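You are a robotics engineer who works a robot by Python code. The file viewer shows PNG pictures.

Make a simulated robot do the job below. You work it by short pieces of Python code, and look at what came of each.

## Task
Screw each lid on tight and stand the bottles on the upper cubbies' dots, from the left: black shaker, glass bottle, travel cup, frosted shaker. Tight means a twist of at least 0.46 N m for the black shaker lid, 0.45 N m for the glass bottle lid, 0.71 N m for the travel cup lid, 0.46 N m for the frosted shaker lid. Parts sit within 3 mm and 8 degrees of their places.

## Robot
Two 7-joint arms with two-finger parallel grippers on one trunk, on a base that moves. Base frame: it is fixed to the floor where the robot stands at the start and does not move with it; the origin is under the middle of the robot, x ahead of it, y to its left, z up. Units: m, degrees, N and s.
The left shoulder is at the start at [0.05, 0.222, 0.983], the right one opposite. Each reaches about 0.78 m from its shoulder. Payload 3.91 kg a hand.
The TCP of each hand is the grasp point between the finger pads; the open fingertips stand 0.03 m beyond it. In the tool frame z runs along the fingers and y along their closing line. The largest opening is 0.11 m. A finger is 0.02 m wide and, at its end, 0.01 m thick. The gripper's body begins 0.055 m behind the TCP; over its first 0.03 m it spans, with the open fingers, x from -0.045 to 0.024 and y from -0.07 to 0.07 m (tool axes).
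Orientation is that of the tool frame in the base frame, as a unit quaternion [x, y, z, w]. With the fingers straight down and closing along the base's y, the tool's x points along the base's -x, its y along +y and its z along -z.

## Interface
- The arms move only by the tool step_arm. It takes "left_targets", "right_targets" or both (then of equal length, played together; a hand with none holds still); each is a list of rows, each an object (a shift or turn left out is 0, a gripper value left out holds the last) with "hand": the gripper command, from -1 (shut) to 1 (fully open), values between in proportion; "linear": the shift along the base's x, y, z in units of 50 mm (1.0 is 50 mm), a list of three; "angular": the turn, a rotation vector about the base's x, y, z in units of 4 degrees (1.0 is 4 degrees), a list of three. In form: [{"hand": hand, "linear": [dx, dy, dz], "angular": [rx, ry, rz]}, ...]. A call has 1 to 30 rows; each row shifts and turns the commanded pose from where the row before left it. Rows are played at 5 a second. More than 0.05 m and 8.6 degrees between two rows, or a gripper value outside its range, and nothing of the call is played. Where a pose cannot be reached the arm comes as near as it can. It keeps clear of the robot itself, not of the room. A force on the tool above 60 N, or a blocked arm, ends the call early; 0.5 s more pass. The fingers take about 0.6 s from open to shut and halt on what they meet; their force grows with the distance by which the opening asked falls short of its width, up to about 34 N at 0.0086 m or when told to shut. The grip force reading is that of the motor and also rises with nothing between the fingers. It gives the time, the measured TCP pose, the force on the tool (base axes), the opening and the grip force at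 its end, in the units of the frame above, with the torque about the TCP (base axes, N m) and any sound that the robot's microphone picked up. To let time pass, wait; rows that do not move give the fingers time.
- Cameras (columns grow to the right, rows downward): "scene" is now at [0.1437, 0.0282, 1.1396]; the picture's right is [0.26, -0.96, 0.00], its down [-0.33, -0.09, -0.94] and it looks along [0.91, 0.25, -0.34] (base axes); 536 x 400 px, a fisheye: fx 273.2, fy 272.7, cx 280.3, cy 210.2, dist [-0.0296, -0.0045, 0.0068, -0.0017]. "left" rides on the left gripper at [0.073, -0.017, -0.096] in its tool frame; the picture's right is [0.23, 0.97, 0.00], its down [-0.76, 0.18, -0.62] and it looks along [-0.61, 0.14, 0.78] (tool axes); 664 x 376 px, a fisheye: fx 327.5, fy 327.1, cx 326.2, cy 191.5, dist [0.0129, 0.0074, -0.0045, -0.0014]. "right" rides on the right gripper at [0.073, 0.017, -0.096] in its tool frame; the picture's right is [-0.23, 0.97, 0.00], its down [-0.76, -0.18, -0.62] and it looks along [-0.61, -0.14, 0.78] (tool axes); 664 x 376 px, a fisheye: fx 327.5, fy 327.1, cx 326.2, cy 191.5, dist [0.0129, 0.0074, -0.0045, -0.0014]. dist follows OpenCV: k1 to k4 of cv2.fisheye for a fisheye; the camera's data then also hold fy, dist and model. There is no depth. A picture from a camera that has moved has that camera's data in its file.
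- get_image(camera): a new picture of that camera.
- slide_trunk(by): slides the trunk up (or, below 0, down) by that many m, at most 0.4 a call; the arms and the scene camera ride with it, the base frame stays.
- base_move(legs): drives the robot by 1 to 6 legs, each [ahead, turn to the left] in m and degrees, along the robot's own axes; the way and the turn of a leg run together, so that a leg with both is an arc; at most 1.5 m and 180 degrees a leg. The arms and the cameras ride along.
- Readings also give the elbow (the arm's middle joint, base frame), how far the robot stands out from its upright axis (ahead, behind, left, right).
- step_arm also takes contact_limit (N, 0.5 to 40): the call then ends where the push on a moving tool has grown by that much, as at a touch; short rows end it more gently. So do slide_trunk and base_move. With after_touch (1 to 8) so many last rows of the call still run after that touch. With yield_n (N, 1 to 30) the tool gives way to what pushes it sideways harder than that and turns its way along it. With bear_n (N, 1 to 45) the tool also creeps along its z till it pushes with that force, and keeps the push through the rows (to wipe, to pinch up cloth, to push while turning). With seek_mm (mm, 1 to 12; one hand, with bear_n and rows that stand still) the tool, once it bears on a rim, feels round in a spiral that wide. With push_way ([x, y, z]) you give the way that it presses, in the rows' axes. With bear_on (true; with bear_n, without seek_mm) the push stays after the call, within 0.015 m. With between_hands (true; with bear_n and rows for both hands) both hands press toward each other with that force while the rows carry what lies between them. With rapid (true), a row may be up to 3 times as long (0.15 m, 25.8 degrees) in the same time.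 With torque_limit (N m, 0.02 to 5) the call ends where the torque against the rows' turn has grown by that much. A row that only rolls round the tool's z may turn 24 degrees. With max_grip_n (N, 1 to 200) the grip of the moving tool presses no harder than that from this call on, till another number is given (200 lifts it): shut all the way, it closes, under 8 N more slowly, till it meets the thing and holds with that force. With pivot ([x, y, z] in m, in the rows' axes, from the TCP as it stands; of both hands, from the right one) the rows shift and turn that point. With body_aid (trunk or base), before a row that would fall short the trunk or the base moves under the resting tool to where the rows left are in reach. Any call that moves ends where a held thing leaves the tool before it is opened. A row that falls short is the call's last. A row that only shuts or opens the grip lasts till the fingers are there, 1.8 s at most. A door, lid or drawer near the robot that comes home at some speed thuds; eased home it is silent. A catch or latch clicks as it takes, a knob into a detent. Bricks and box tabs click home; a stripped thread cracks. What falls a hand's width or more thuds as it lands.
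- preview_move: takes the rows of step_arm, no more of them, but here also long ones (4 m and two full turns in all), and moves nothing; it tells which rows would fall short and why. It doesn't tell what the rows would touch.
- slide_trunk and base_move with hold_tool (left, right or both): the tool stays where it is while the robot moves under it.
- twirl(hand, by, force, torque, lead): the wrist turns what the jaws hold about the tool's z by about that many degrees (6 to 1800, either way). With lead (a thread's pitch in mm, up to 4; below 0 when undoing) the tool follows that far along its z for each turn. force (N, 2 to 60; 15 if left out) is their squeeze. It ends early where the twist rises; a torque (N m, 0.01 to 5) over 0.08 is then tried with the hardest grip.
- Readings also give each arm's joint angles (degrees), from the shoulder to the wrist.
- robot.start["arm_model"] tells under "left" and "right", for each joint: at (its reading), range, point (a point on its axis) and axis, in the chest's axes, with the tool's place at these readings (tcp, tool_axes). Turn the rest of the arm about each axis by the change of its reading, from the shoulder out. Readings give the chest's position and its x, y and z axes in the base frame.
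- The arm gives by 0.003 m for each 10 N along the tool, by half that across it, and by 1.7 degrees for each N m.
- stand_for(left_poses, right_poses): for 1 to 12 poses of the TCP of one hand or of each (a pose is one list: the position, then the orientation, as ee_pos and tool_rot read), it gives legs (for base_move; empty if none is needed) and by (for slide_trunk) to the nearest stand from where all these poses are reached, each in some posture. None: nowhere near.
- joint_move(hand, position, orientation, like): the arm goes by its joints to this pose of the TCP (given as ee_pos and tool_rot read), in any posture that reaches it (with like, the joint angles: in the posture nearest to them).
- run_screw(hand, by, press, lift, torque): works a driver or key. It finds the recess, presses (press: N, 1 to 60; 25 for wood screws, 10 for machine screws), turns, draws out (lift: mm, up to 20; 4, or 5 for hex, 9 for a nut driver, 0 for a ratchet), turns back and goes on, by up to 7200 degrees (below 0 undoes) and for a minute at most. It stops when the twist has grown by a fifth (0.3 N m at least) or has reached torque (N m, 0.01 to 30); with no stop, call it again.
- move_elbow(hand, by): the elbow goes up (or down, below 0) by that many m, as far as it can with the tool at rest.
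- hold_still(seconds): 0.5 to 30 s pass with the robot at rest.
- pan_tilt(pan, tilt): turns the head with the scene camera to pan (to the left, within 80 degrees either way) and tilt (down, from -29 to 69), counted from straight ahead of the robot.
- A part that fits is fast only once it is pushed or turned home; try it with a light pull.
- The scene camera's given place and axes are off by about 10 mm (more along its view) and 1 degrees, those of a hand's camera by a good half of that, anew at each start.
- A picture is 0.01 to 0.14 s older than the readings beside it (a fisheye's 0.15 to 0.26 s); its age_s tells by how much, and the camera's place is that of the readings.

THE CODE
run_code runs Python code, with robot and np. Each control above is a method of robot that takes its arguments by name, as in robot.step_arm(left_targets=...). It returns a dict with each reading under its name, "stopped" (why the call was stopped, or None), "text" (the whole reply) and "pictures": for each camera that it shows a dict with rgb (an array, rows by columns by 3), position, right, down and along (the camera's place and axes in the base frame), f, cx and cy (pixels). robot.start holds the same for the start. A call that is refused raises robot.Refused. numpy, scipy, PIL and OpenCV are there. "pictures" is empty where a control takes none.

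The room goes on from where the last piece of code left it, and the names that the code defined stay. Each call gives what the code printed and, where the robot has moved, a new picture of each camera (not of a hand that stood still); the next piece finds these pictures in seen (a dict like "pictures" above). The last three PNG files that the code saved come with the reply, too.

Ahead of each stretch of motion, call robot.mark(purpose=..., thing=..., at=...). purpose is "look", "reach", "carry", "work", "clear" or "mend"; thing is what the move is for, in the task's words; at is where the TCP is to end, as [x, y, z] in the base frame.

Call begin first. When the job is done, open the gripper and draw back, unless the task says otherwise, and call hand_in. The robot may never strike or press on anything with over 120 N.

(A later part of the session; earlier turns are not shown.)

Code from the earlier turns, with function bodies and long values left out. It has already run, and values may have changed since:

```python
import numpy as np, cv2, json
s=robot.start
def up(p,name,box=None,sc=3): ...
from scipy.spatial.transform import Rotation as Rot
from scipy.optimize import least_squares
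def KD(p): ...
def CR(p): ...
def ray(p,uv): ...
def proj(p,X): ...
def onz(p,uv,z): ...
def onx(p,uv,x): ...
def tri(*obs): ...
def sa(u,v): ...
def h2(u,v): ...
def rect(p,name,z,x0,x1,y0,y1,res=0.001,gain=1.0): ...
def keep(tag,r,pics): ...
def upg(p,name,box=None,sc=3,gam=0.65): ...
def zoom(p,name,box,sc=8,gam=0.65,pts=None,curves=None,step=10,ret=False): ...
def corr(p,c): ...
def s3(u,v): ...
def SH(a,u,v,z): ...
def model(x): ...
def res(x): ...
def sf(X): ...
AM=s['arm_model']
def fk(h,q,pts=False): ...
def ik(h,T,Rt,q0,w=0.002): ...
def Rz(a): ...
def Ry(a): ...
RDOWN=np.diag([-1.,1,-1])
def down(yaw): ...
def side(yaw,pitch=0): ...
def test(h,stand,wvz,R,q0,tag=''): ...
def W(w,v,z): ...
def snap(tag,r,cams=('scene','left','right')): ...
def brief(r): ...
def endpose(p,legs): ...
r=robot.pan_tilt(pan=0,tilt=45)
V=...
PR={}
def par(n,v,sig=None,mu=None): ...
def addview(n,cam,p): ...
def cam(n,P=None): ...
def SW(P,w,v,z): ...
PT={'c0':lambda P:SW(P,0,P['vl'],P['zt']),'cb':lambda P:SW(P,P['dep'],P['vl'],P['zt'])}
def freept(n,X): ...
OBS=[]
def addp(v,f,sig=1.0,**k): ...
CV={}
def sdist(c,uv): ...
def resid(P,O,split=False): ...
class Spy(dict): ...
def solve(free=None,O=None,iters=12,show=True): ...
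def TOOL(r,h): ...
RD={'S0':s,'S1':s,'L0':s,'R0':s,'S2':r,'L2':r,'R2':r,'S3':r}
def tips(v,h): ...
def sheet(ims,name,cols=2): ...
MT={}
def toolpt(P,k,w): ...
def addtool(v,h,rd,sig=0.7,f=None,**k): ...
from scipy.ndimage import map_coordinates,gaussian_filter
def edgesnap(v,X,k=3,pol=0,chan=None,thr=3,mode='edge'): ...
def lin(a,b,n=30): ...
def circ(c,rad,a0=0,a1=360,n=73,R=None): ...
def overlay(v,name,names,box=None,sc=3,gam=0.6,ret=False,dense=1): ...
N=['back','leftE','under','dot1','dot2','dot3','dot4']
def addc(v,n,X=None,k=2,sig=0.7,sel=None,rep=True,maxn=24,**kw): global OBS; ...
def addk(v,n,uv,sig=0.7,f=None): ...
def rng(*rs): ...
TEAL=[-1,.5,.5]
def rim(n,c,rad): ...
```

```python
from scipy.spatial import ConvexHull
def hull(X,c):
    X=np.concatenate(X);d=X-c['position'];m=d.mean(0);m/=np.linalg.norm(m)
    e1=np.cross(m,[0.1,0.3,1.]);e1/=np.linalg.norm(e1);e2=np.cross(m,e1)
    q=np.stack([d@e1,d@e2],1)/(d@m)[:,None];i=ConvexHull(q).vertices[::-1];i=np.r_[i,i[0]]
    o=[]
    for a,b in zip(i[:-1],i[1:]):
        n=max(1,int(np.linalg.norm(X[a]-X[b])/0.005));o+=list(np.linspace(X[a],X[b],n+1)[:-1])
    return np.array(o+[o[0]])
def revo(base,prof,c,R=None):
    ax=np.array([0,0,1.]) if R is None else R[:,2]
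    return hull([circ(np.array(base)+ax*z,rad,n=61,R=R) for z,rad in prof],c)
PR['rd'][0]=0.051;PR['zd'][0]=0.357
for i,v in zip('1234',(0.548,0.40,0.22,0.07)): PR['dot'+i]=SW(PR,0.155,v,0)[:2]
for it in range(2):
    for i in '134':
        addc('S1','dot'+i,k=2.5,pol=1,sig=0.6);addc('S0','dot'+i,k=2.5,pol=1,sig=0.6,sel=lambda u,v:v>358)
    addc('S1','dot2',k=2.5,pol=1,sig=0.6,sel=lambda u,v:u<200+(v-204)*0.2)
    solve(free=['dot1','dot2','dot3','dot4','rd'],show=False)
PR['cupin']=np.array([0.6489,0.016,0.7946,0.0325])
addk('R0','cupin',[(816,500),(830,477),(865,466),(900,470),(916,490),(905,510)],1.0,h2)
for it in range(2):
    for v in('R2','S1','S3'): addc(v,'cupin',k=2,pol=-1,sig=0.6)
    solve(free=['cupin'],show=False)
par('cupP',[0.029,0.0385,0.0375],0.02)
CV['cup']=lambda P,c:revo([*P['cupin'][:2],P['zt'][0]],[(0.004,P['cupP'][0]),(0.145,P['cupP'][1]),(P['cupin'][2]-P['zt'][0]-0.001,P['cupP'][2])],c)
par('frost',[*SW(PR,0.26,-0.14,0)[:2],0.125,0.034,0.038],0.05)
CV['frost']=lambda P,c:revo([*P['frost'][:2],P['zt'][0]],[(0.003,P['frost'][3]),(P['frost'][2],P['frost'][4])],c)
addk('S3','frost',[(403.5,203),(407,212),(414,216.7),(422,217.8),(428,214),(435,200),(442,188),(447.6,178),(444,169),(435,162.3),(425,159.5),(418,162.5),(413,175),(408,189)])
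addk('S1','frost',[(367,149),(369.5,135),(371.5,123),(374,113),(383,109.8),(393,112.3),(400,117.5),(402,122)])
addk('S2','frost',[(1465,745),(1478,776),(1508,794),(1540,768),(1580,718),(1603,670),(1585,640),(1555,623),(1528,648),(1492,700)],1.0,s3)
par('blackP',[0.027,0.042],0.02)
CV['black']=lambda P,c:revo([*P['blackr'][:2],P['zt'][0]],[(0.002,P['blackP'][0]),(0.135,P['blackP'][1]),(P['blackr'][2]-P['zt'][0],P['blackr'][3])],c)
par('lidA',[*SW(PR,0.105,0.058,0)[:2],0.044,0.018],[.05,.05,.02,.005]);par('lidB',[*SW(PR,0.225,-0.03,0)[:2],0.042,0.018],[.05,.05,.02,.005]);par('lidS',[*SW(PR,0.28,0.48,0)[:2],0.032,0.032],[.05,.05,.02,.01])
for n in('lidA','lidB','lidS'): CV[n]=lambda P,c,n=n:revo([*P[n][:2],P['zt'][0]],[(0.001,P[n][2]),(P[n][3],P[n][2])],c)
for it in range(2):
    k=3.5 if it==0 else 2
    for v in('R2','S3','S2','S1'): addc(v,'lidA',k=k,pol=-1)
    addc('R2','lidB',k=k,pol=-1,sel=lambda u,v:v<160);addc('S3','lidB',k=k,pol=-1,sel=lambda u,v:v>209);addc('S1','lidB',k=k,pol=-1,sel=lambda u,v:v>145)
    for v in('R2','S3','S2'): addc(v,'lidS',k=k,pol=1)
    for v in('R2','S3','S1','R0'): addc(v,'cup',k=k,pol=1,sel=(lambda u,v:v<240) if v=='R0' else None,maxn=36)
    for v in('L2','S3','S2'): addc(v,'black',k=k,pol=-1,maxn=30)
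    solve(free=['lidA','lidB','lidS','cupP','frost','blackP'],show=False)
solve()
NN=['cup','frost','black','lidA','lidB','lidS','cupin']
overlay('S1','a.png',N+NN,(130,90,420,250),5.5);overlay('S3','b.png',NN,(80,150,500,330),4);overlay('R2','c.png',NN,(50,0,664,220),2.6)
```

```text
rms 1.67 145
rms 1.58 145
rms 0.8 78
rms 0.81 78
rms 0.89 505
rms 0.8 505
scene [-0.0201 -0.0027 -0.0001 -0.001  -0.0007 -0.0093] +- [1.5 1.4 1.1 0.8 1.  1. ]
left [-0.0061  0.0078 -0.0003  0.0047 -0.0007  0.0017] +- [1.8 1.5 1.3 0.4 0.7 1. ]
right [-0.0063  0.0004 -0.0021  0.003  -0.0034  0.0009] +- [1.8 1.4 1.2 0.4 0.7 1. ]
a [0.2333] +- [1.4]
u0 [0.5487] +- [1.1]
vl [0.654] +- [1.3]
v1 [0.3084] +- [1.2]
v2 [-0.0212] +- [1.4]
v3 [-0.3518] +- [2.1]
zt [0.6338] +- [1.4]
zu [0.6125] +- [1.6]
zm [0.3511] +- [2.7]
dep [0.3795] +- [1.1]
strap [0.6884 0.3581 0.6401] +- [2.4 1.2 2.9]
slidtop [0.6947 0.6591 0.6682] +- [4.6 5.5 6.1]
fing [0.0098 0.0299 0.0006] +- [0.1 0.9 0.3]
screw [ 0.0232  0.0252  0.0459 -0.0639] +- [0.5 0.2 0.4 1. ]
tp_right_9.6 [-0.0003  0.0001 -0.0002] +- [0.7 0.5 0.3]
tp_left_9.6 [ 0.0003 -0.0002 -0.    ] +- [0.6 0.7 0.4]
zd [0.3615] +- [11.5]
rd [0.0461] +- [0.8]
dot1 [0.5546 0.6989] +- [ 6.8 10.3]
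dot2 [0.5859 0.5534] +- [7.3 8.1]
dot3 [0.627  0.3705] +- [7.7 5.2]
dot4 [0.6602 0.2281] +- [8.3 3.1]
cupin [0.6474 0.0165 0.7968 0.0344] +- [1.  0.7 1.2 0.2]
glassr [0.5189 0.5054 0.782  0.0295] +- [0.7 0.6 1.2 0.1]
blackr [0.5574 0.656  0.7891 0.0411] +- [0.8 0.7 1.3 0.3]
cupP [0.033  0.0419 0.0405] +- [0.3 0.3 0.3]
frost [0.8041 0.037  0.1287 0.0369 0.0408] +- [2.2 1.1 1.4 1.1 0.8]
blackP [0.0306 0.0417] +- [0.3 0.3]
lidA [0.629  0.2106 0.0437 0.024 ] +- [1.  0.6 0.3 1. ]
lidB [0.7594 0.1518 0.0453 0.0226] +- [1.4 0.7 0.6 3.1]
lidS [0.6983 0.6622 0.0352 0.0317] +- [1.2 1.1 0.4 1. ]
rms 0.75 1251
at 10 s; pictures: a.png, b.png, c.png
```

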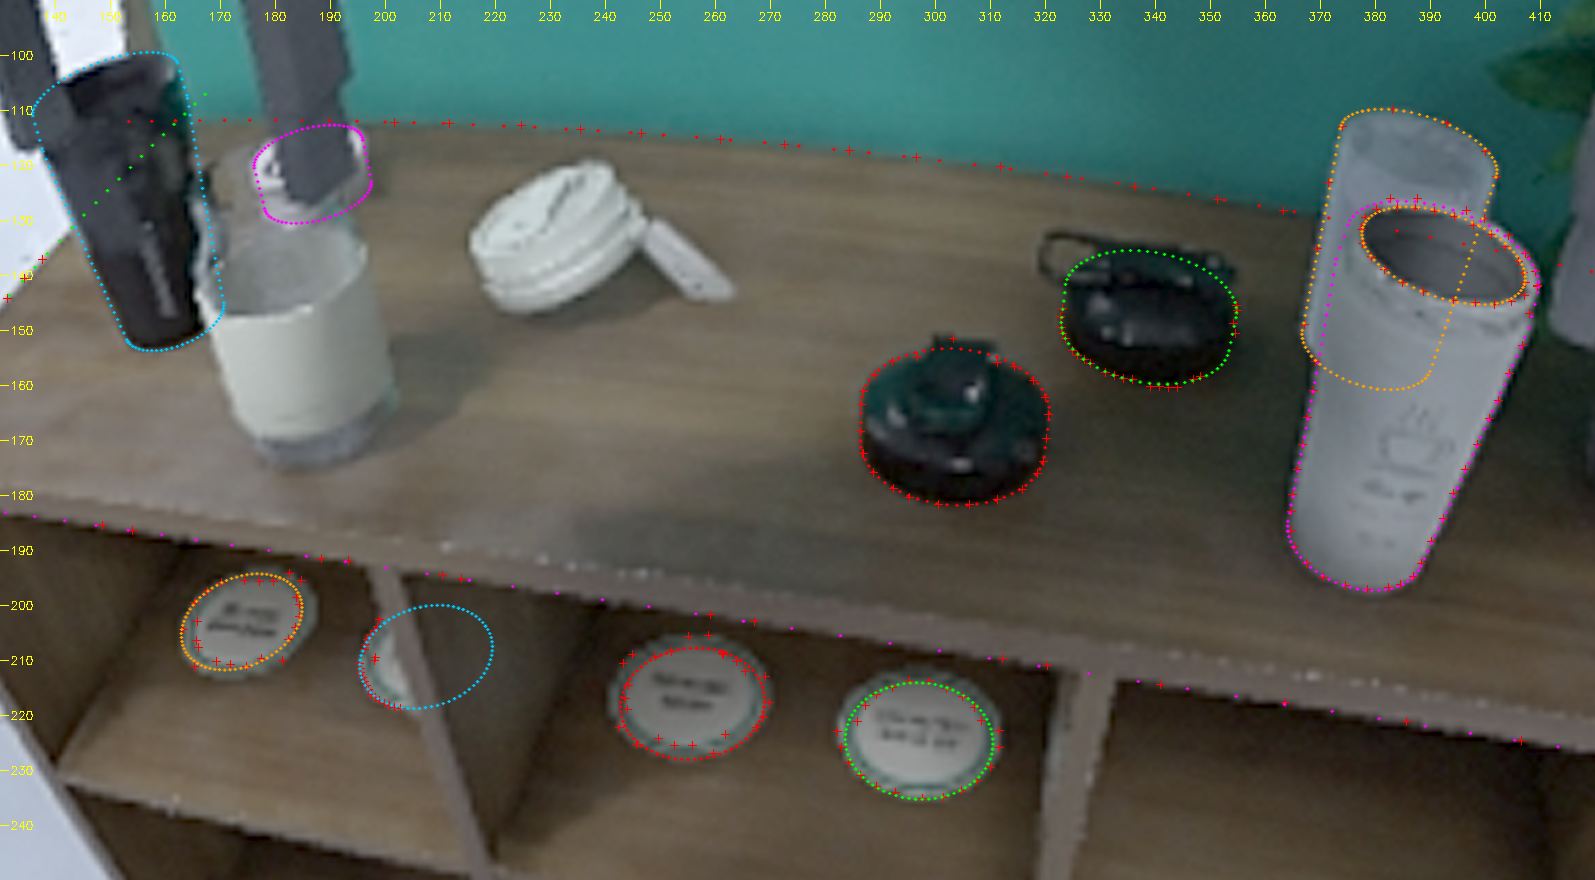

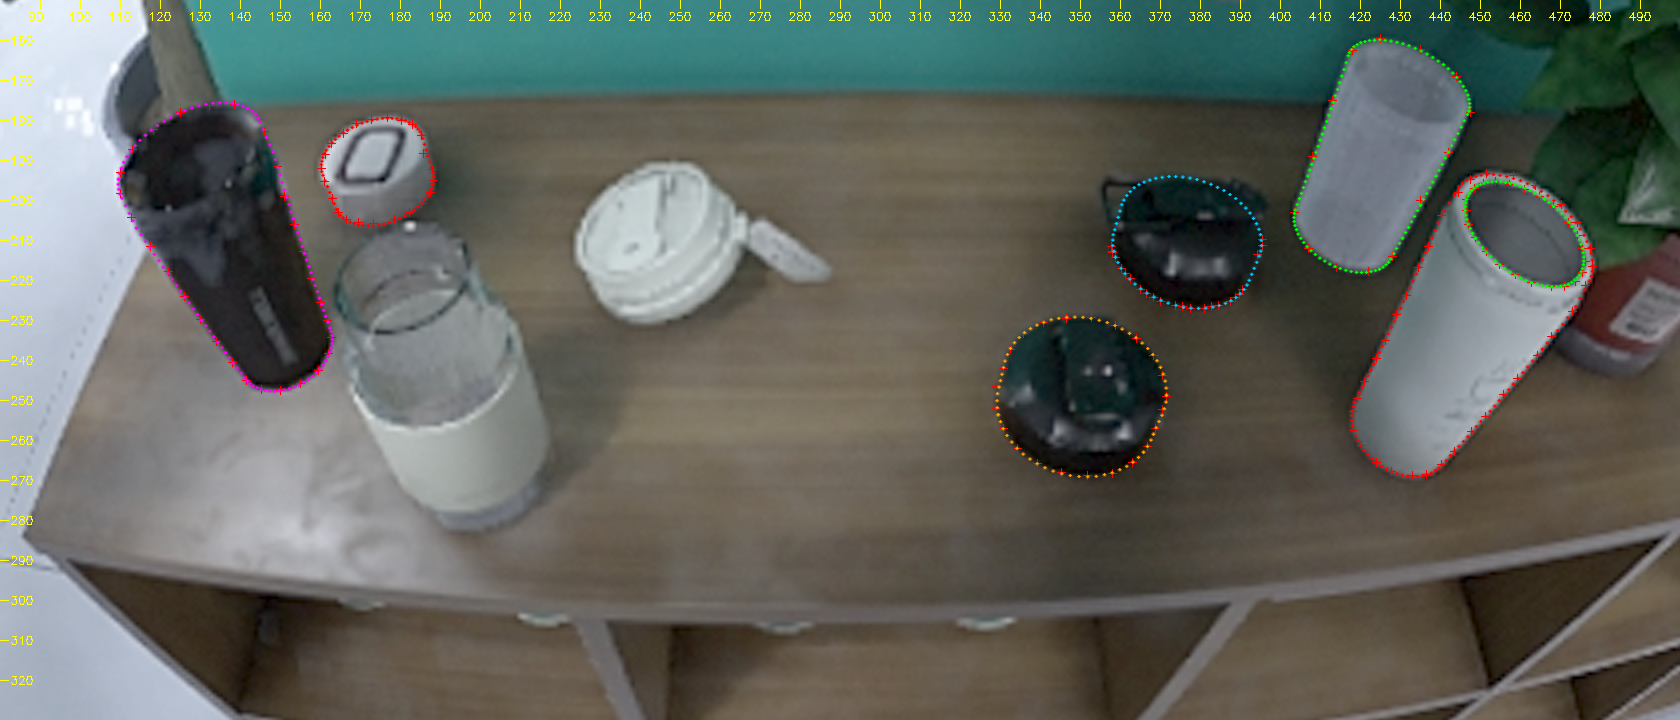

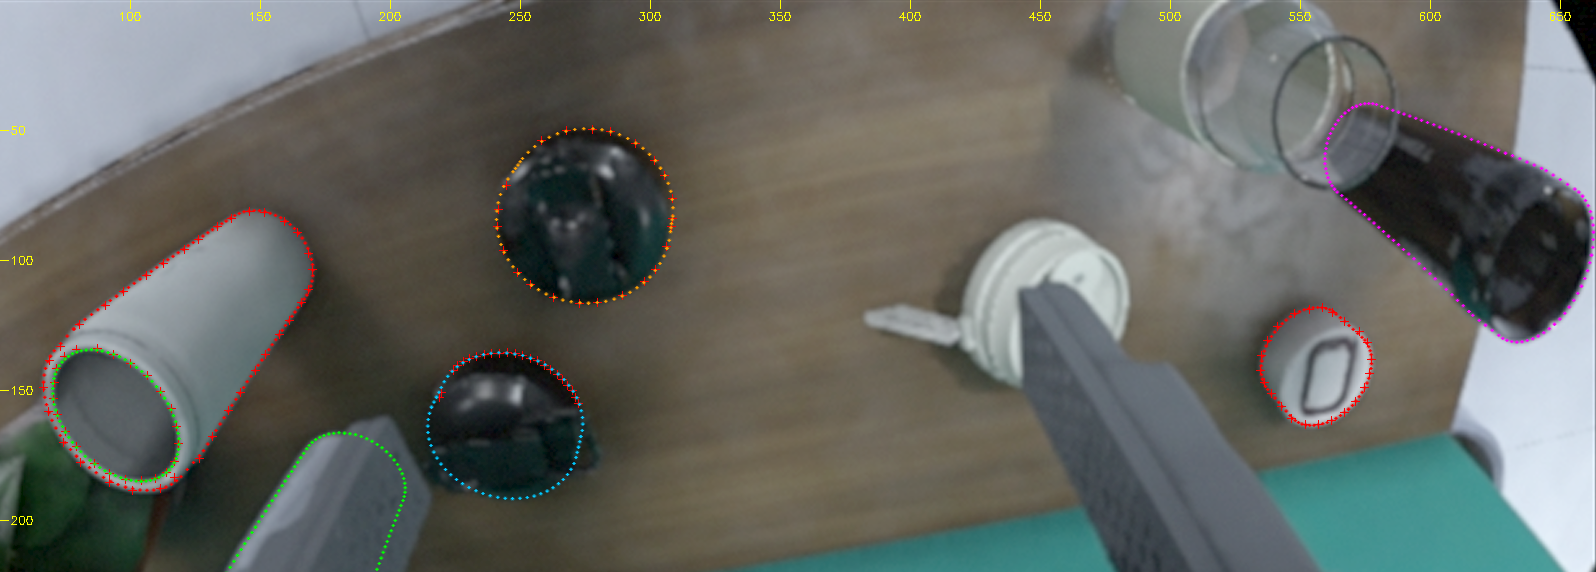

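```python
OBS[:]=[o for o in OBS if not o[2].startswith('dot')]
def AXR(t): return Rot.from_rotvec([t[0],t[1],0]).as_matrix()
par('cl',[*SW(PR,0.215,0.285,0.652),-0.40,-0.15],[.05,.05,.05,.5,.5]);par('clP',[0.039,0.041,0.039,0.034],[.003,.003,.003,.01])
CV['cl']=lambda P,c:revo(P['cl'][:3],[(0.0,P['clP'][0]),(0.012,P['clP'][1]),(P['clP'][3],P['clP'][2])],c,AXR(P['cl'][3:]))
CV['cltop']=lambda P,c:circ(P['cl'][:3]+AXR(P['cl'][3:])[:,2]*P['clP'][3],P['clP'][2]-0.001,R=AXR(P['cl'][3:]))
selc={'L0':lambda u,v:(u>308)|(v<235),'S3':lambda u,v:u<263,'S2':lambda u,v:u<362,'S1':lambda u,v:u<244,'S0':lambda u,v:u<201,'R0':lambda u,v:(u>612)|(v<155),'R2':lambda u,v:(v<125)|(u>481)}
for k in(5,3,2):
    for v in selc: addc(v,'cl',k=k,pol=1,sel=selc[v],thr=8)
    solve(free=['cl','clP'],show=k==2)
def around(v,X,h): u=proj(cam(v),X);return (u[0]-h,u[1]-h,u[0]+h,u[1]+h)
sheet([overlay(v,None,['cl','cltop'],around(v,PR['cl'][:3]*0.75+0.25*PR['strap']+[0,0,.015],h),260/h,1.0,True) for v,h in(('L0',52),('L2',52),('R2',52),('R0',40),('S2',40),('S3',40))],'a.png',3)
Rl=AXR(PR['cl'][3:]);print('axis',Rl[:,2],np.degrees(np.arccos(Rl[2,2])),'strap in lid frame',Rl.T@(PR['strap']-PR['cl'][:3]))
```

```text
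rms 1.06 168
rms 0.86 168
cl [ 0.6667  0.4443  0.6517 -0.3952 -0.0907] +- [ 0.6  0.8  1.  20.8 20.2]
clP [0.043  0.0454 0.0409 0.0387] +- [0.8 0.4 0.4 1.8]
rms 0.59 168
axis [-0.0882  0.3845  0.9189] 23.233111066162593 strap in lid frame [ 0.0191 -0.0747 -0.0457]
at 10 s; pictures: a.png
```

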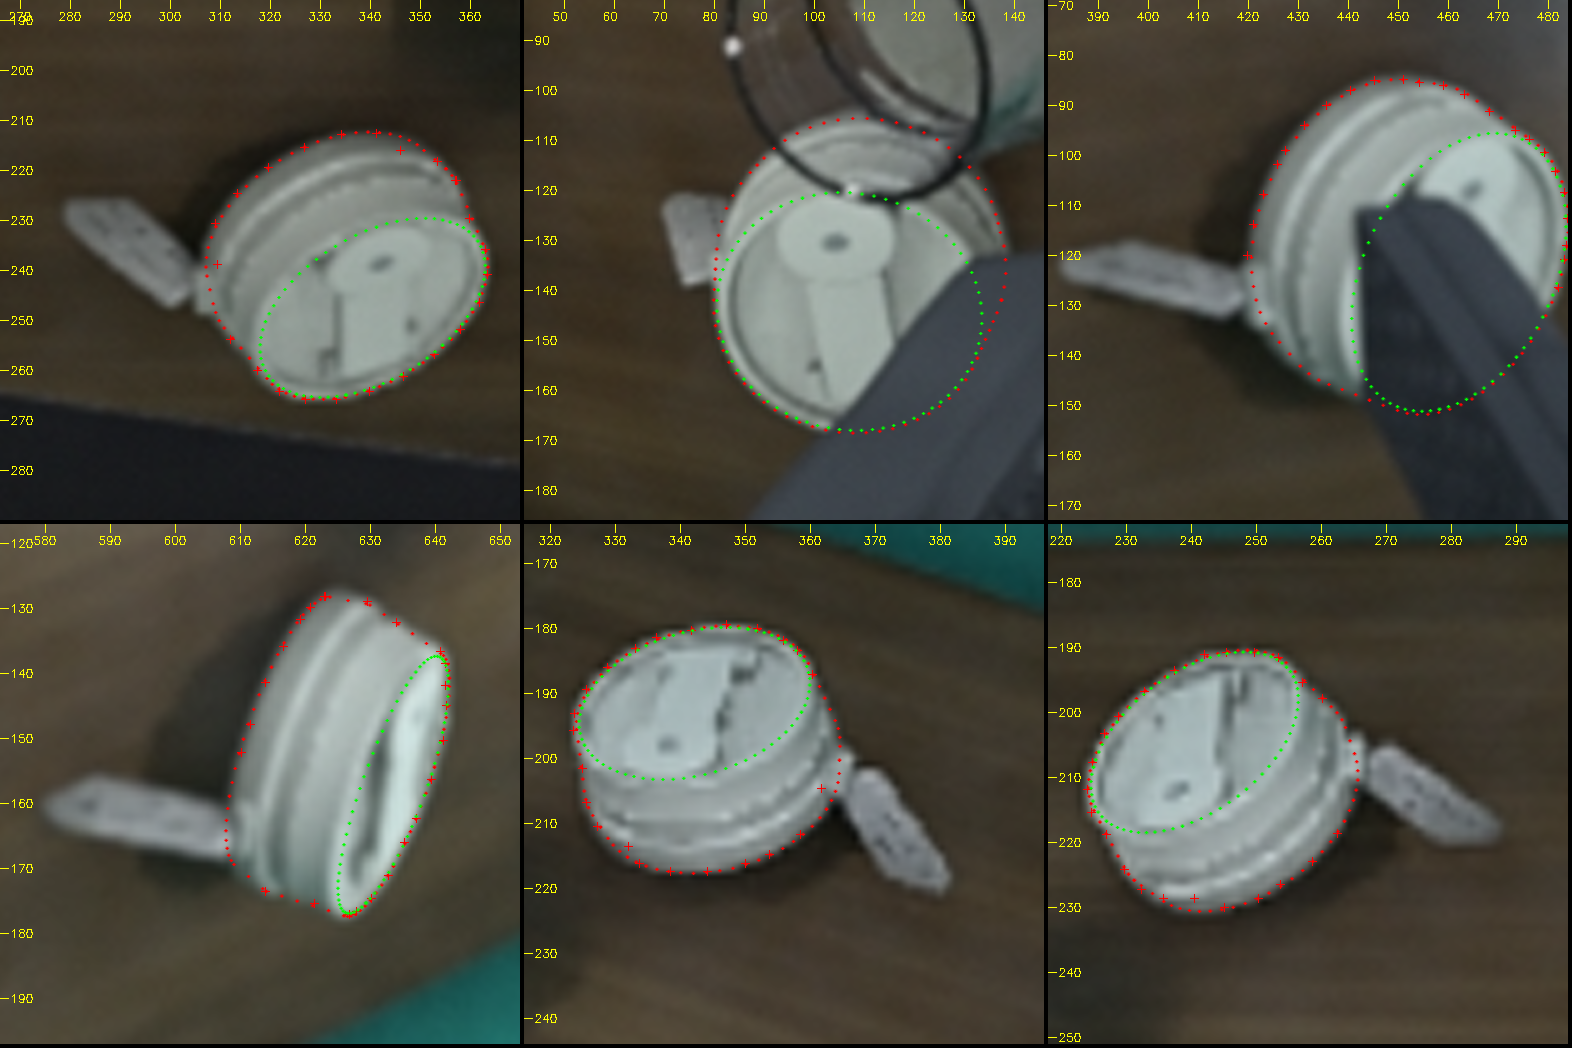

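```python
from scipy.interpolate import CubicSpline,PchipInterpolator
from scipy.spatial.transform import Slerp,RotationSpline
A=PR['a'][0];U0=PR['u0'][0];AD=np.degrees(A);ZT=PR['zt'][0];RA=Rz(AD)
def chest(r): return np.array(r['chest position']),np.array(r['chest axes']).T
def ikw(h,r,T,R,q0=None,w=0.002):
    c,C=chest(r);return ik(h,C.T@(T-c),C.T@R,np.array(r[h+'_joint angles'] if q0 is None else q0,float),w)
def fkw(h,r,q):
    c,C=chest(r);T,R,P=fk(h,q,True);return c+C@T,C@R,P@C.T+c
def dense(way,n=400):
    """way: list of (T,R); smooth curve through them"""
    T=np.array([w[0] for w in way]);Rs=Rot.from_matrix([w[1] for w in way])
    d=np.maximum(np.linalg.norm(np.diff(T,axis=0),axis=1)/0.05,np.degrees((Rs[1:]*Rs[:-1].inv()).magnitude())/8.6)+1e-4
    t=np.r_[0,np.cumsum(d)];tt=np.linspace(0,t[-1],n)
    Ts=(PchipInterpolator(t,T@RA)(tt))@RA.T
    return Ts,Slerp(t,Rs)(tt)
def cost(Ts,Rs,vl=0.045,va=8.0):
    return np.r_[0,np.cumsum(np.maximum(np.linalg.norm(np.diff(Ts,axis=0),axis=1)/vl,np.degrees((Rs[1:]*Rs[:-1].inv()).magnitude())/va)+1e-9)]
def prof(n,e0=2,e1=3):
    v=np.ones(n)
    for i in range(min(e0,n)): v[i]=min(v[i],(i+1)/(e0+1))
    for i in range(min(e1,n)): v[-1-i]=min(v[-1-i],(i+1)/(e1+1))
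    return v
def nrows(way,vl=0.045,va=8.0,e0=2,e1=3):
    c=cost(*dense(way),vl,va)[-1];n=1
    while prof(n,e0,e1).sum()<c*1.0*prof(n,e0,e1).max(): n+=1
    return n
def rows(way,n=None,grip=None,vl=0.045,va=8.0,e0=2,e1=3,poses=False):
    Ts,Rs=dense(way);c=cost(Ts,Rs,vl,va);n=n or nrows(way,vl,va,e0,e1)
    v=prof(n,e0,e1);sv=np.r_[0,np.cumsum(v)]/v.sum()*c[-1];sv[-1]=c[-1]
    T=np.stack([np.interp(sv,c,Ts[:,i]) for i in range(3)],1);R=Slerp(c,Rs)(np.clip(sv,0,c[-1]))
    out=[]
    for i in range(n):
        o={'linear':[float(a) for a in (T[i+1]-T[i])/0.05],'angular':[float(a) for a in np.degrees((R[i+1]*R[i].inv()).as_rotvec())/4]}
        if grip is not None: o['hand']=float(grip)
        out.append(o)
    return (out,T,R) if poses else out
def sfa(X): X=np.array(X);return X@RA-[U0,0,0]
def G(width): return width/0.11*2-1
def trace(h,r,T,R,every=3):
    q=np.array(r[h+'_joint angles'],float)
    for i in range(len(T)):
        q,e=ikw(h,r,T[i],R[i].as_matrix(),q);P=fkw(h,r,q)[2]
        if i%every==0 or i==len(T)-1: print(i,sfa(T[i]).round(3),q.round(0),'e%.0f'%e,'elb',sfa(P[3]).round(2),'wr',sfa(P[5]).round(2))
def frame(z,xh):
    z=np.array(z,float);z/=np.linalg.norm(z);x=np.array(xh,float);x-=z*(x@z);x/=np.linalg.norm(x);return np.stack([x,np.cross(z,x),z],1)
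Rl=AXR(PR['cl'][3:]);nl=Rl[:,2]
Rg=frame(-nl,PR['strap']-PR['cl'][:3]);Tg=PR['cl'][:3]+nl*0.032
TL,RL=TOOL(r,'left');TR,RR=TOOL(r,'right')
Tp=Tg+nl*0.085
wayL=[(TL,RL),(W(0.15,0.41,0.90),Slerp([0,1],Rot.from_matrix([RL,Rg]))(0.6).as_matrix()),(Tg+nl*0.15,Slerp([0,1],Rot.from_matrix([RL,Rg]))(0.9).as_matrix()),(Tp,Rg)]
cup=np.array([*PR['cupin'][:2],ZT]);print(sfa(cup),sfa(Tg))
Rc=RA@side(-8);Tc=cup+[0,0,0.062]-Rc[:,2]*0.012;Tcp=Tc-Rc[:,2]*0.10
def mix(t,yaw): return RA@Rz(yaw)@Ry(-90*t)@RDOWN@Rz(180*t)
wayR=[(TR,RR),(W(0.02,0.06,0.93),mix(.3,0)),(W(-0.02,-0.04,0.85),mix(.65,-3)),(W(-0.035,-0.10,0.75),mix(.9,-6)),(Tcp,Rc)]
n=max(nrows(wayL),nrows(wayR));print(n)
rl,T1,R1=rows(wayL,n,poses=True);rr,T2,R2=rows(wayR,n,poses=True)
trace('left',r,T1,R1);trace('right',r,T2,R2)
print(robot.preview_move(left_targets=rl,right_targets=rr)['text'])
```

```text
[ 0.0849 -0.1336  0.6338] [0.2027 0.2908 0.6811]
28
0 [0.016 0.557 0.938] [  97.   75.  -69.  111.  103. -115.   40.] e0 elb [-0.19  0.71  1.  ] wr [0.02 0.56 1.13]
3 [0.036 0.535 0.937] [  97.   69.  -70.  108.  103. -114.   50.] e0 elb [-0.17  0.7   1.  ] wr [0.04 0.54 1.13]
6 [0.065 0.504 0.933] [  96.   62.  -71.  102.  104. -113.   62.] e0 elb [-0.13  0.68  1.01] wr [0.08 0.52 1.12]
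9 [0.092 0.474 0.926] [  95.   55.  -72.   95.  104. -110.   74.] e0 elb [-0.11  0.66  1.  ] wr [0.11 0.5  1.11]
12 [0.118 0.445 0.916] [  93.   49.  -72.   90.  103. -107.   84.] e0 elb [-0.08  0.64  1.  ] wr [0.13 0.48 1.1 ]
15 [0.143 0.418 0.904] [  92.   44.  -72.   84.  103. -104.   94.] e0 elb [-0.06  0.62  1.  ] wr [0.16 0.46 1.09]
18 [0.168 0.393 0.886] [  89.   39.  -72.   78.  101. -100.  103.] e0 elb [-0.05  0.6   0.99] wr [0.18 0.45 1.07]
21 [0.194 0.369 0.853] [ 86.  35. -73.  72.  99. -94. 111.] e0 elb [-0.03  0.58  0.97] wr [0.2  0.43 1.03]
24 [0.203 0.344 0.808] [ 80.  32. -72.  72.  96. -87. 122.] e0 elb [-0.03  0.57  0.94] wr [0.21 0.41 0.98]
27 [0.203 0.326 0.764] [ 75.  31. -73.  72.  93. -81. 128.] e0 elb [-0.03  0.56  0.92] wr [0.2  0.4  0.94]
28 [0.203 0.324 0.759] [ 74.  31. -73.  72.  93. -80. 129.] e0 elb [-0.03  0.56  0.92] wr [0.2  0.4  0.93]
0 [0.058 0.137 0.963] [ 107.   25.  -78.   97.  -72.  106. -103.] e0 elb [-0.03 -0.13  1.07] wr [0.06 0.14 1.15]
3 [0.047 0.117 0.957] [105.  32. -76. 108. -77. 103. -87.] e0 elb [-0.04 -0.16  1.06] wr [0.02 0.11 1.15]
6 [0.032 0.087 0.944] [104.  41. -74. 123. -85. 100. -62.] e0 elb [-0.06 -0.2   1.04] wr [-0.03  0.08  1.12]
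9 [0.018 0.055 0.927] [102.  49. -74. 137. -95.  99. -37.] e0 elb [-0.09 -0.23  1.03] wr [-0.07  0.05  1.09]
12 [0.003 0.021 0.905] [  89.   58.  -65.  144. -107.   97.  -21.] e26 elb [-0.12 -0.26  0.99] wr [-0.09  0.01  1.07]
15 [-0.011 -0.013  0.877] [  68.   66.  -52.  144. -123.   92.  -11.] e76 elb [-0.16 -0.28  0.94] wr [-0.08 -0.02  1.03]
18 [-0.021 -0.045  0.844] [  26.   82.  -42.  144. -161.   61.   17.] e103 elb [-0.25 -0.31  0.94] wr [-0.09 -0.07  0.92]
21 [-0.031 -0.074  0.801] [ -44.   15.   16.  144. -164.   26.  -31.] e61 elb [-0.47 -0.1   0.76] wr [-0.19 -0.09  0.8 ]
24 [-0.035 -0.1    0.749] [ -51.    4.   16.  143. -164.   12.  -19.] e0 elb [-0.51 -0.04  0.78] wr [-0.22 -0.08  0.78]
27 [-0.027 -0.116  0.701] [ -47.    5.   13.  127. -164.   -8.   -4.] e0 elb [-0.49 -0.05  0.77] wr [-0.22 -0.09  0.7 ]
28 [-0.026 -0.118  0.696] [ -46.    5.   13.  125. -164.  -10.   -3.] e0 elb [-0.49 -0.05  0.76] wr [-0.21 -0.09  0.7 ]
right hand would fall short: row 11, 12, 13, 14, 15, 16, 17, 18, 19, 20, 21, 22, 23, 24, 25, 26, 27, 28 (row 11: joint 4 at its end (1 is at the shoulder); short by 0.007 m and 4.0 degrees; another posture of the arm reaches the last pose; with body_aid the robot looks for a place from which the rows are in reach)
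at 10 s; pictures: scene
```

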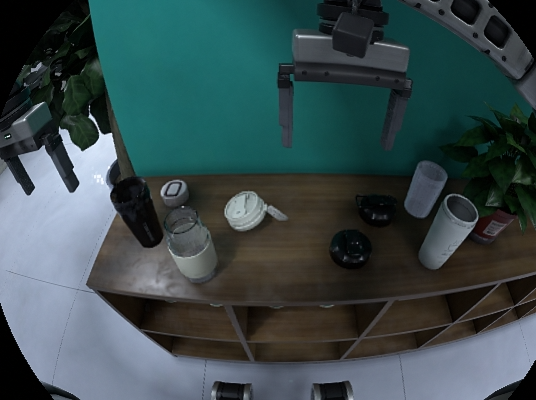

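```python
print('pot',sfa(onz(cam('S1'),(443,183),ZT)),sfa(onz(cam('S3'),(487,232),ZT)))
print('leaf',[ (sfa(X),e) for X,e in [tri((cam('S3'),s3(1318,441)),(cam('S1'),(400,103))),tri((cam('S3'),s3(1390,572)),(cam('R2'),h2(225,459)))]])
Rc=RA@side(8);Tc=cup+[0,0,0.062]-Rc[:,2]*0.012;Tcp=Tc-Rc[:,2]*0.10
q1,e=ikw('right',r,Tcp,Rc,[-20,55,-20,120,-80,-20,-60]);print(q1,e)
q0=np.array(r['right_joint angles'])
def jway(h,r,qs,n=8):
    qs=np.array(qs,float);f=CubicSpline(np.linspace(0,1,len(qs)),qs,bc_type='natural')
    return [fkw(h,r,f(t))[:2] for t in np.linspace(0,1,n+1)]
for T,R in jway('right',r,[q0,q1]): print(sfa(T),RA.T@R[:,2],RA.T@R[:,0])
```

```text
pot [ 0.1628 -0.3501  0.6338] [ 0.1514 -0.3681  0.6338]
leaf [(array([ 0.3049, -0.1909,  0.7884]), [array([-0.5,  1. ]), array([ 0.5, -0.9])]), (array([ 0.2573, -0.2997,  0.6976]), [array([ 1.8, -1.9]), array([ 2.6, -3.2])])]
[-52.1102  76.7761 -15.7391 117.9786 -96.287  -60.6737 -30.9105] 0.00946414262770317
[0.0579 0.138  0.9622] [ 0.0011 -0.0004 -1.    ] [-1.      0.0012 -0.0011]
[0.077  0.1745 0.8949] [-0.0921  0.4444 -0.8911] [-0.9519  0.2234  0.2099]
[0.1001 0.1839 0.8438] [-0.0176  0.7567 -0.6535] [-0.77    0.4067  0.4917]
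[0.1235 0.1569 0.7931] [ 0.2146  0.8769 -0.4301] [-0.4784  0.4783  0.7364]
[0.1321 0.0974 0.7397] [ 0.5026  0.8118 -0.2972] [-0.1794  0.4342  0.8828]
[0.115  0.0199 0.6942] [ 0.7431  0.6254 -0.2382] [0.0302 0.3242 0.9455]
[ 0.0751 -0.0565  0.6703] [ 0.8929  0.4074 -0.1919] [0.1144 0.2069 0.9716]
[ 0.0244 -0.1153  0.6729] [ 0.9654  0.2346 -0.1141] [0.0911 0.1065 0.9901]
[-0.026  -0.1492  0.6958] [ 0.9903  0.1392 -0.    ] [0. 0. 1.]
at 10 s; pictures: none, as the robot has not moved
```

```python
def boxpts(lo,hi,st=0.012):
    g=[np.linspace(a,b,max(2,int((b-a)/st)+1)) for a,b in zip(lo,hi)]
    X=np.stack(np.meshgrid(*g,indexing='ij'),-1).reshape(-1,3)
    return X[np.any(np.isclose(X,lo)|np.isclose(X,hi),1)]
def handpts(h,w=0.11,fingers=True):
    o=[boxpts([-.045,-.07,-.085],[.024,.07,-.055]),boxpts([-.045,-.058,-.11],[.026,.058,-.085])]
    if fingers:
        for sg in(-1,1):
            for (t,z0,z1) in((.0105,.004,.03),(.014,-.055,.004)):
                a,b=sorted([sg*w/2,sg*(w/2+t)]);o.append(boxpts([-.01,a,z0],[.01,b,z1],.008))
    C=CR(MT[h]);o.append(MT[h]['position']+boxpts([-.017,-.017,-.028],[.017,.017,0.002],.01)@C.T)
    for z in np.linspace(-.11,-.225,7): o.append(circ([0,0,z],0.042,n=13))
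    return np.concatenate(o)
OBJ={'cup':(PR['cupin'][:2],0.042,ZT,0.797),'frost':(PR['frost'][:2],0.041,ZT,0.763),'black':(PR['blackr'][:2],0.042,ZT,0.789),'glass':(PR['glassr'][:2],0.04,ZT,0.782),
 'lidA':(PR['lidA'][:2],0.045,ZT,ZT+0.05),'lidB':(PR['lidB'][:2],0.055,ZT,ZT+0.06),'lidS':(PR['lidS'][:2],0.036,ZT,ZT+0.035),'cl':(PR['cl'][:2],0.05,ZT,0.705),'plant':(W(0.19,-0.36,0)[:2],0.15,0.70,0.92)}
ZD=0.358;ZU=0.6125
BOX={'top':([0,-1.5,ZU],[.38,.654,ZT]),'floor':([0,-1.5,ZD-.018],[.38,.654,ZD]),'div1':([0,.299,0],[.38,.318,ZU]),'div2':([0,-.031,0],[.38,-.012,ZU]),'sideL':([0,.635,0],[.38,.654,ZU]),'wall':([.38,-2,0],[.6,.66,2])}
def clear(X,rad=0.0):
    out={};Xs=sfa(X)
    for n,(c,rr_,z0,z1) in OBJ.items():
        a=np.linalg.norm(X[:,:2]-c,axis=1)-rr_;b=np.maximum(z0-X[:,2],X[:,2]-z1)
        out[n]=(np.where((a>0)&(b>0),np.hypot(a,b),np.maximum(a,b))-rad).min()
    for n,(lo,hi) in BOX.items():
        d=np.maximum(np.array(lo)-Xs,Xs-np.array(hi));out[n]=(np.linalg.norm(np.maximum(d,0),axis=1)+np.minimum(d.max(1),0)-rad).min()
    return out
def check(h,r,T,R,w=0.11,held=None,lim=0.04,arm=True,q=None,every=4):
    H=handpts(h,w);best={};q=np.array(r[h+'_joint angles'] if q is None else q,float);allp=[]
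    for i in range(len(T)):
        Rm=R[i].as_matrix();X=T[i]+H@Rm.T;ds=[('hand',clear(X))];allp.append(X)
        if held is not None: ds.append(('held',clear(T[i]+held@Rm.T)))
        if arm:
            q,e=ikw(h,r,T[i],Rm,q);P=fkw(h,r,q)[2];ds.append(('arm',clear(np.r_[lin(P[1],P[3],8),lin(P[3],P[5],8)],0.045)))
            if i%every==0 or i==len(T)-1 or e>2: print(i,sfa(T[i]).round(3),q.round(0),'e%.0f'%e,'elb',sfa(P[3]).round(2))
        for k,d in ds:
            for n,v in d.items():
                if v<best.get((k,n),(9,))[0]: best[(k,n)]=(round(float(v),3),i)
    print(h,{k:v for k,v in best.items() if v[0]<lim});return allp
from scipy.spatial import cKDTree
def between(a,b): print('hands apart',min((round(float(cKDTree(x).query(y)[0].min()),3),i) for i,(x,y) in enumerate(zip(a,b))))
jw=jway('right',r,[q0,q1])
pos=[None,(0.065,0.15,0.92),(0.07,0.14,0.885),(0.07,0.105,0.85),(0.055,0.055,0.815),(0.03,-0.01,0.78),(0.0,-0.07,0.745),(-0.02,-0.12,0.715),None]
wayR=[(TR,RR)]+[(W(*p),R) for p,(T,R) in zip(pos[1:-1],jw[1:-1])]+[(Tcp,Rc)]
n=max(nrows(wayL),nrows(wayR));print(n)
rl,T1,R1=rows(wayL,n,poses=True);rr,T2,R2=rows(wayR,n,poses=True)
between(check('left',r,T1,R1,every=10),check('right',r,T2,R2))
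print(robot.preview_move(left_targets=rl[:30],right_targets=rr[:30])['text'])
```

```text
26
0 [0.016 0.557 0.938] [  97.   75.  -69.  111.  103. -115.   40.] e0 elb [-0.19  0.71  1.  ]
10 [0.108 0.457 0.92 ] [  94.   52.  -72.   92.  104. -109.   80.] e0 elb [-0.09  0.65  1.  ]
20 [0.198 0.364 0.844] [ 85.  34. -73.  71.  99. -93. 113.] e0 elb [-0.03  0.58  0.97]
26 [0.203 0.324 0.759] [ 74.  31. -73.  72.  93. -80. 129.] e0 elb [-0.03  0.56  0.92]
left {('hand', 'glass'): (0.024, 26), ('hand', 'cl'): (0.03, 26)}
0 [0.058 0.137 0.963] [ 107.   25.  -78.   97.  -72.  106. -103.] e0 elb [-0.03 -0.13  1.07]
4 [0.063 0.149 0.93 ] [ 97.  33. -74. 101. -70.  91. -96.] e0 elb [-0.03 -0.16  1.02]
8 [0.069 0.144 0.894] [ 82.  46. -70. 109. -67.  68. -88.] e0 elb [-0.07 -0.22  0.96]
12 [0.07  0.115 0.859] [ 66.  61. -68. 118. -66.  42. -79.] e0 elb [-0.14 -0.27  0.92]
16 [0.057 0.062 0.819] [ 51.  78. -71. 129. -62.  11. -73.] e0 elb [-0.22 -0.3   0.94]
20 [ 0.022 -0.027  0.77 ] [ 35.  92. -82. 135. -81. -26. -49.] e0 elb [-0.28 -0.32  0.98]
24 [-0.023 -0.133  0.707] [ 23.  89. -95. 123. -88. -67. -36.] e0 elb [-0.28 -0.32  0.96]
26 [-0.026 -0.149  0.696] [ 21.  86. -96. 118. -89. -74. -32.] e0 elb [-0.28 -0.31  0.94]
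right {('hand', 'cup'): (-0.005, 22)}
hands apart (0.203, 9)
every row is in reach
at 10 s; pictures: scene
```

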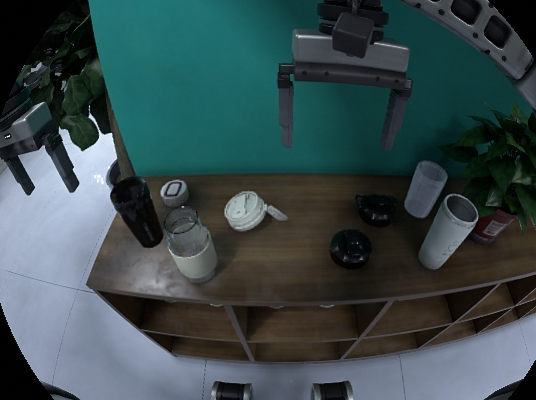

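```python
pos=[None,(0.065,0.14,0.93),(0.065,0.12,0.905),(0.055,0.085,0.88),(0.035,0.035,0.855),(0.0,-0.03,0.825),(-0.03,-0.085,0.785),(-0.04,-0.13,0.74),None]
wayR=[(TR,RR)]+[(W(*p),R) for p,(T,R) in zip(pos[1:-1],jw[1:-1])]+[(Tcp,Rc)]
n=max(nrows(wayL),nrows(wayR));print(n)
rl,T1,R1=rows(wayL,n,poses=True);rr,T2,R2=rows(wayR,n,poses=True)
between(check('left',r,T1,R1,every=10),check('right',r,T2,R2))
print(robot.preview_move(left_targets=rl[:30],right_targets=rr[:30])['text'])
```

```text
26
0 [0.016 0.557 0.938] [  97.   75.  -69.  111.  103. -115.   40.] e0 elb [-0.19  0.71  1.  ]
10 [0.108 0.457 0.92 ] [  94.   52.  -72.   92.  104. -109.   80.] e0 elb [-0.09  0.65  1.  ]
20 [0.198 0.364 0.844] [ 85.  34. -73.  71.  99. -93. 113.] e0 elb [-0.03  0.58  0.97]
26 [0.203 0.324 0.759] [ 74.  31. -73.  72.  93. -80. 129.] e0 elb [-0.03  0.56  0.92]
left {('hand', 'glass'): (0.024, 26), ('hand', 'cl'): (0.03, 26)}
0 [0.058 0.137 0.963] [ 107.   25.  -78.   97.  -72.  106. -103.] e0 elb [-0.03 -0.13  1.07]
4 [0.064 0.14  0.938] [ 97.  34. -74. 101. -68.  92. -97.] e0 elb [-0.04 -0.17  1.02]
8 [0.065 0.127 0.911] [ 84.  49. -69. 109. -64.  70. -89.] e0 elb [-0.08 -0.23  0.97]
12 [0.058 0.095 0.886] [ 70.  67. -68. 121. -60.  45. -80.] e0 elb [-0.16 -0.28  0.94]
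16 [0.038 0.042 0.858] [ 58.  86. -73. 134. -50.  15. -79.] e0 elb [-0.26 -0.31  0.97]
20 [-0.01  -0.046  0.815] [ 102.  115. -135.  143.   39.    3. -172.] e0 elb [-0.4  -0.29  0.95]
22 [-0.034 -0.097  0.775] [ 107.  132. -147.  139.   32.    8. -172.] e4 elb [-0.47 -0.25  0.91]
23 [-0.04  -0.125  0.746] [ 105.  135. -147.  134.   34.   14. -172.] e23 elb [-0.48 -0.24  0.91]
24 [-0.037 -0.14   0.723] [ 105.  135. -147.  130.   37.   18. -172.] e46 elb [-0.48 -0.24  0.91]
25 [-0.03  -0.147  0.705] [ 105.  134. -147.  128.   40.   21. -172.] e65 elb [-0.48 -0.24  0.92]
26 [-0.026 -0.149  0.696] [ 105.  133. -147.  126.   42.   22. -172.] e76 elb [-0.48 -0.24  0.92]
right {('hand', 'cup'): (0.013, 21)}
hands apart (0.219, 7)
right hand would fall short: row 22, 23, 24, 25, 26 (row 22: joint 3, 7 at its end (1 is at the shoulder); short by 0.012 m and 3.0 degrees; another posture of the arm reaches the last pose; with body_aid the robot looks for a place from which the rows are in reach)
at 10 s; pictures: scene
```

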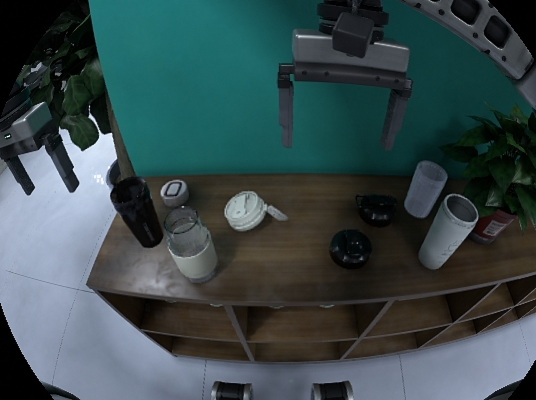

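```python
def minclear(h,T,R,w=0.11,skip=()):
    H=handpts(h,w);m=9
    for i in range(len(T)):
        d=clear(T[i]+H@R[i].as_matrix().T);m=min(m,min(v for k,v in d.items() if k not in skip))
    return m
import time
rs_=np.random.RandomState(0);good=[]
t0=time.time()
for trial in range(400):
    qm=(q0+q1)/2+rs_.randn(7)*[14,12,12,10,15,15,15]
    w_=jway('right',r,[q0,qm,q1]);w_[0]=(TR,RR);w_[-1]=(Tcp,Rc)
    rr,T2,R2=rows(w_,poses=True)
    if len(rr)>30: continue
    m=minclear('right',T2[::2],R2[::2])
    if m>0.022: good.append((np.linalg.norm(np.diff(T2,axis=0),axis=1).sum(),len(rr),m,qm,w_))
    if time.time()-t0>40:break
good.sort(key=lambda g:g[0]);print(len(good),trial)
for g in good[:8]:
    rr=rows(g[4],max(g[1],26));print(round(g[0],3),g[1],round(g[2],3),g[3].round(0),robot.preview_move(right_targets=rr)['text'][:70])
```

```text
1 399
0.778 30 0.034 [ 17.  42. -64. 134. -95.   3. -79.] every row is in reach
at 10 s; pictures: scene
```

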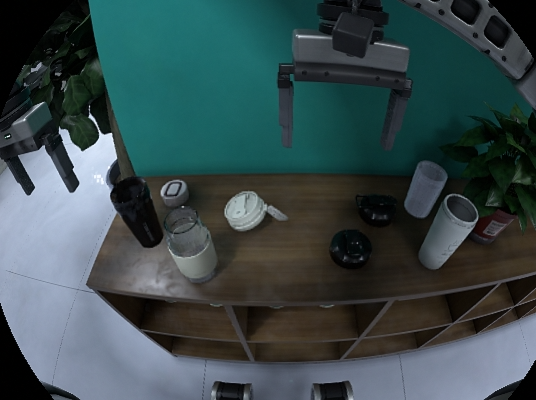

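```python
def fkv(h,Q):
    m=AM[h];n=len(Q);R=np.tile(np.eye(3),(n,1,1));t=np.zeros((n,3));P=[]
    for i in range(7):
        a=np.array(m['axis'][i]);a=a/np.linalg.norm(a);p=np.array(m['point'][i]);P.append(R@p+t)
        K=np.array([[0,-a[2],a[1]],[a[2],0,-a[0]],[-a[1],a[0],0]]);th=np.radians(Q[:,i]-m['at'][i])[:,None,None]
        Ri=np.eye(3)+np.sin(th)*K+(1-np.cos(th))*(K@K)
        t=np.einsum('nij,nj->ni',R,p-Ri@p)+t;R=R@Ri
    return R@np.array(m['tcp'])+t,R@np.array(m['tool_axes']).T,np.stack(P,1)
def dfield(X,skip=(),extra=None):
    Xs=sfa(X);D=np.full(X.shape[:-1],9.)
    for n,(c,rr_,z0,z1) in OBJ.items():
        if n in skip: continue
        a=np.linalg.norm(X[...,:2]-c,axis=-1)-rr_;b=np.maximum(z0-X[...,2],X[...,2]-z1)
        D=np.minimum(D,np.where((a>0)&(b>0),np.hypot(a,b),np.maximum(a,b)))
    for n,(lo,hi) in BOX.items():
        if n in skip: continue
        d=np.maximum(np.array(lo)-Xs,Xs-np.array(hi));D=np.minimum(D,np.linalg.norm(np.maximum(d,0),axis=-1)+np.minimum(d.max(-1),0))
    if extra is not None:
        for c,rad in extra: D=np.minimum(D,np.linalg.norm(X-c,axis=-1)-rad)
    return D
def spheres(h,w=0.11):
    S=[(0,sg*(w/2+.006),z,.012) for sg in(-1,1) for z in(.022,0,-.025)]+[(x_,y,-.08,.03) for x_ in(-.022,0) for y in(-.045,0,.045)]+[(0,0,-.14,.045),(0,0,-.19,.045),(.08,MT[h]['position'][1],-.105,.028)]
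    return np.array(S)
def plan(h,r,Tg,Rg,qg,qm=None,margin=0.03,skip=(),extra=None,K=3,n=21,w=0.11,held=None):
    q0=np.array(r[h+'_joint angles'],float);c,C=chest(r);rg=np.array(AM[h]['range']);S=spheres(h,w)
    if held is not None: S=np.r_[S,held]
    qg=np.array(qg,float);tk=np.linspace(0,1,K+2);ts=np.linspace(0,1,n)
    B=CubicSpline(tk,np.eye(K+2),bc_type='natural')(ts)
    init=CubicSpline([0,.5,1],[q0,(q0+qg)/2 if qm is None else qm,qg],bc_type='natural')(tk)[1:]
    def ev(z):
        Q=B@np.r_[q0[None],z.reshape(-1,7)];T,R,P=fkv(h,Q);return Q,T@C.T+c,C@R,P@C.T+c,P,T,R
    def f(z):
        Q,T,R,P,Pc,Tc_,Rc_=ev(z)
        X=T[:,None]+np.einsum('nij,kj->nki',R,S[:,:3]);d=dfield(X,skip,extra)-S[:,3]
        Xa=P[:,3,None]+(P[:,5]-P[:,3])[:,None]*np.array([0,.33,.66])[None,:,None];da=dfield(Xa,skip,extra)-0.05
        # own trunk
        Xc=np.concatenate([Tc_[:,None]+np.einsum('nij,kj->nki',Rc_,S[:,:3]),Pc[:,3:4],Pc[:,5:6]],1)
        e=np.maximum(np.array([-.12,-.13,-.5])-Xc,Xc-np.array([.14,.13,.25]));db=np.linalg.norm(np.maximum(e,0),axis=-1)-np.r_[S[:,3],.05,.05]
        return np.r_[(np.diff(T,axis=0)/0.03).ravel(),(np.diff(R,axis=0)/0.2).ravel(),(np.diff(Q,axis=0)/[14,14,14,14,22,18,35]).ravel(),
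          np.maximum(margin-d[1:],0).ravel()*300,np.maximum(margin-da[1:],0).ravel()*300,np.maximum(0.03-db[1:],0).ravel()*200,np.maximum(rg[:,0]+7-Q[2:],0).ravel()*.4,np.maximum(Q[2:]-rg[:,1]+7,0).ravel()*.4,
          (T[-1]-Tg)*3000,(R[-1]-Rg).ravel()*500]
    o=least_squares(f,init.ravel(),max_nfev=60,x_scale=10);Q,T,R,P=ev(o.x)[:4]
    T0,R0=TOOL(r,h);a=np.linspace(0,1,n)[:,None];T=T+(1-a)*(T0-T[0])+a*(Tg-T[-1])
    way=[(T[i],R[i]) for i in range(n)];way[0]=(T0,R0);way[-1]=(Tg,Rg)
    print('cost %.1f len %.3f'%(o.cost,np.linalg.norm(np.diff(T,axis=0),axis=1).sum()),'qmid',Q[n//2].round(0),'qend',Q[-1].round(0))
    return way
wayR=plan('right',r,Tcp,Rc,q1,good[0][3])
n=max(nrows(wayL),nrows(wayR));print(n)
rl,T1,R1=rows(wayL,n,poses=True);rr,T2,R2=rows(wayR,n,poses=True)
between(check('left',r,T1,R1,every=10),check('right',r,T2,R2,every=3))
print(robot.preview_move(left_targets=rl[:30],right_targets=rr[:30])['text'])
```

```text
cost 22.2 len 0.429 qmid [  79.   87. -100.  136.  -87.   17.  -74.] qend [  47.   85. -124.  118.  -87.  -76.  -31.]
25
0 [0.016 0.557 0.938] [  97.   75.  -69.  111.  103. -115.   40.] e0 elb [-0.19  0.71  1.  ]
10 [0.111 0.453 0.919] [  94.   51.  -72.   91.  104. -108.   82.] e0 elb [-0.09  0.65  1.  ]
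20 [0.202 0.357 0.832] [ 83.  33. -73.  71.  98. -91. 116.] e0 elb [-0.03  0.57  0.96]
25 [0.203 0.324 0.759] [ 74.  31. -73.  72.  93. -80. 129.] e0 elb [-0.03  0.56  0.92]
left {('hand', 'glass'): (0.024, 25), ('hand', 'cl'): (0.03, 25)}
0 [0.058 0.137 0.963] [ 107.   25.  -78.   97.  -72.  106. -103.] e0 elb [-0.03 -0.13  1.07]
3 [0.059 0.118 0.931] [ 99.  36. -75. 106. -74.  96. -96.] e0 elb [-0.04 -0.18  1.03]
6 [0.05  0.092 0.887] [ 87.  52. -72. 118. -77.  78. -86.] e0 elb [-0.09 -0.24  0.98]
9 [0.039 0.064 0.845] [ 74.  70. -72. 129. -81.  54. -79.] e0 elb [-0.17 -0.29  0.96]
12 [0.024 0.033 0.806] [ 61.  85. -79. 135. -86.  24. -75.] e0 elb [-0.25 -0.31  0.96]
15 [-0.002 -0.002  0.767] [ 50.  94. -91. 137. -94. -10. -69.] e0 elb [-0.29 -0.32  0.98]
18 [-0.036 -0.047  0.74 ] [  40.   95. -104.  134. -100.  -40.  -60.] e0 elb [-0.3  -0.32  0.99]
21 [-0.042 -0.102  0.717] [  36.   91. -110.  126.  -96.  -62.  -46.] e0 elb [-0.29 -0.32  0.97]
24 [-0.028 -0.144  0.698] [  35.   86. -111.  119.  -89.  -74.  -33.] e0 elb [-0.27 -0.31  0.95]
25 [-0.026 -0.149  0.696] [  34.   85. -111.  118.  -88.  -75.  -31.] e0 elb [-0.27 -0.31  0.94]
right {('hand', 'cup'): (0.03, 15)}
hands apart (0.27, 5)
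every row is in reach
at 10 s; pictures: scene
```

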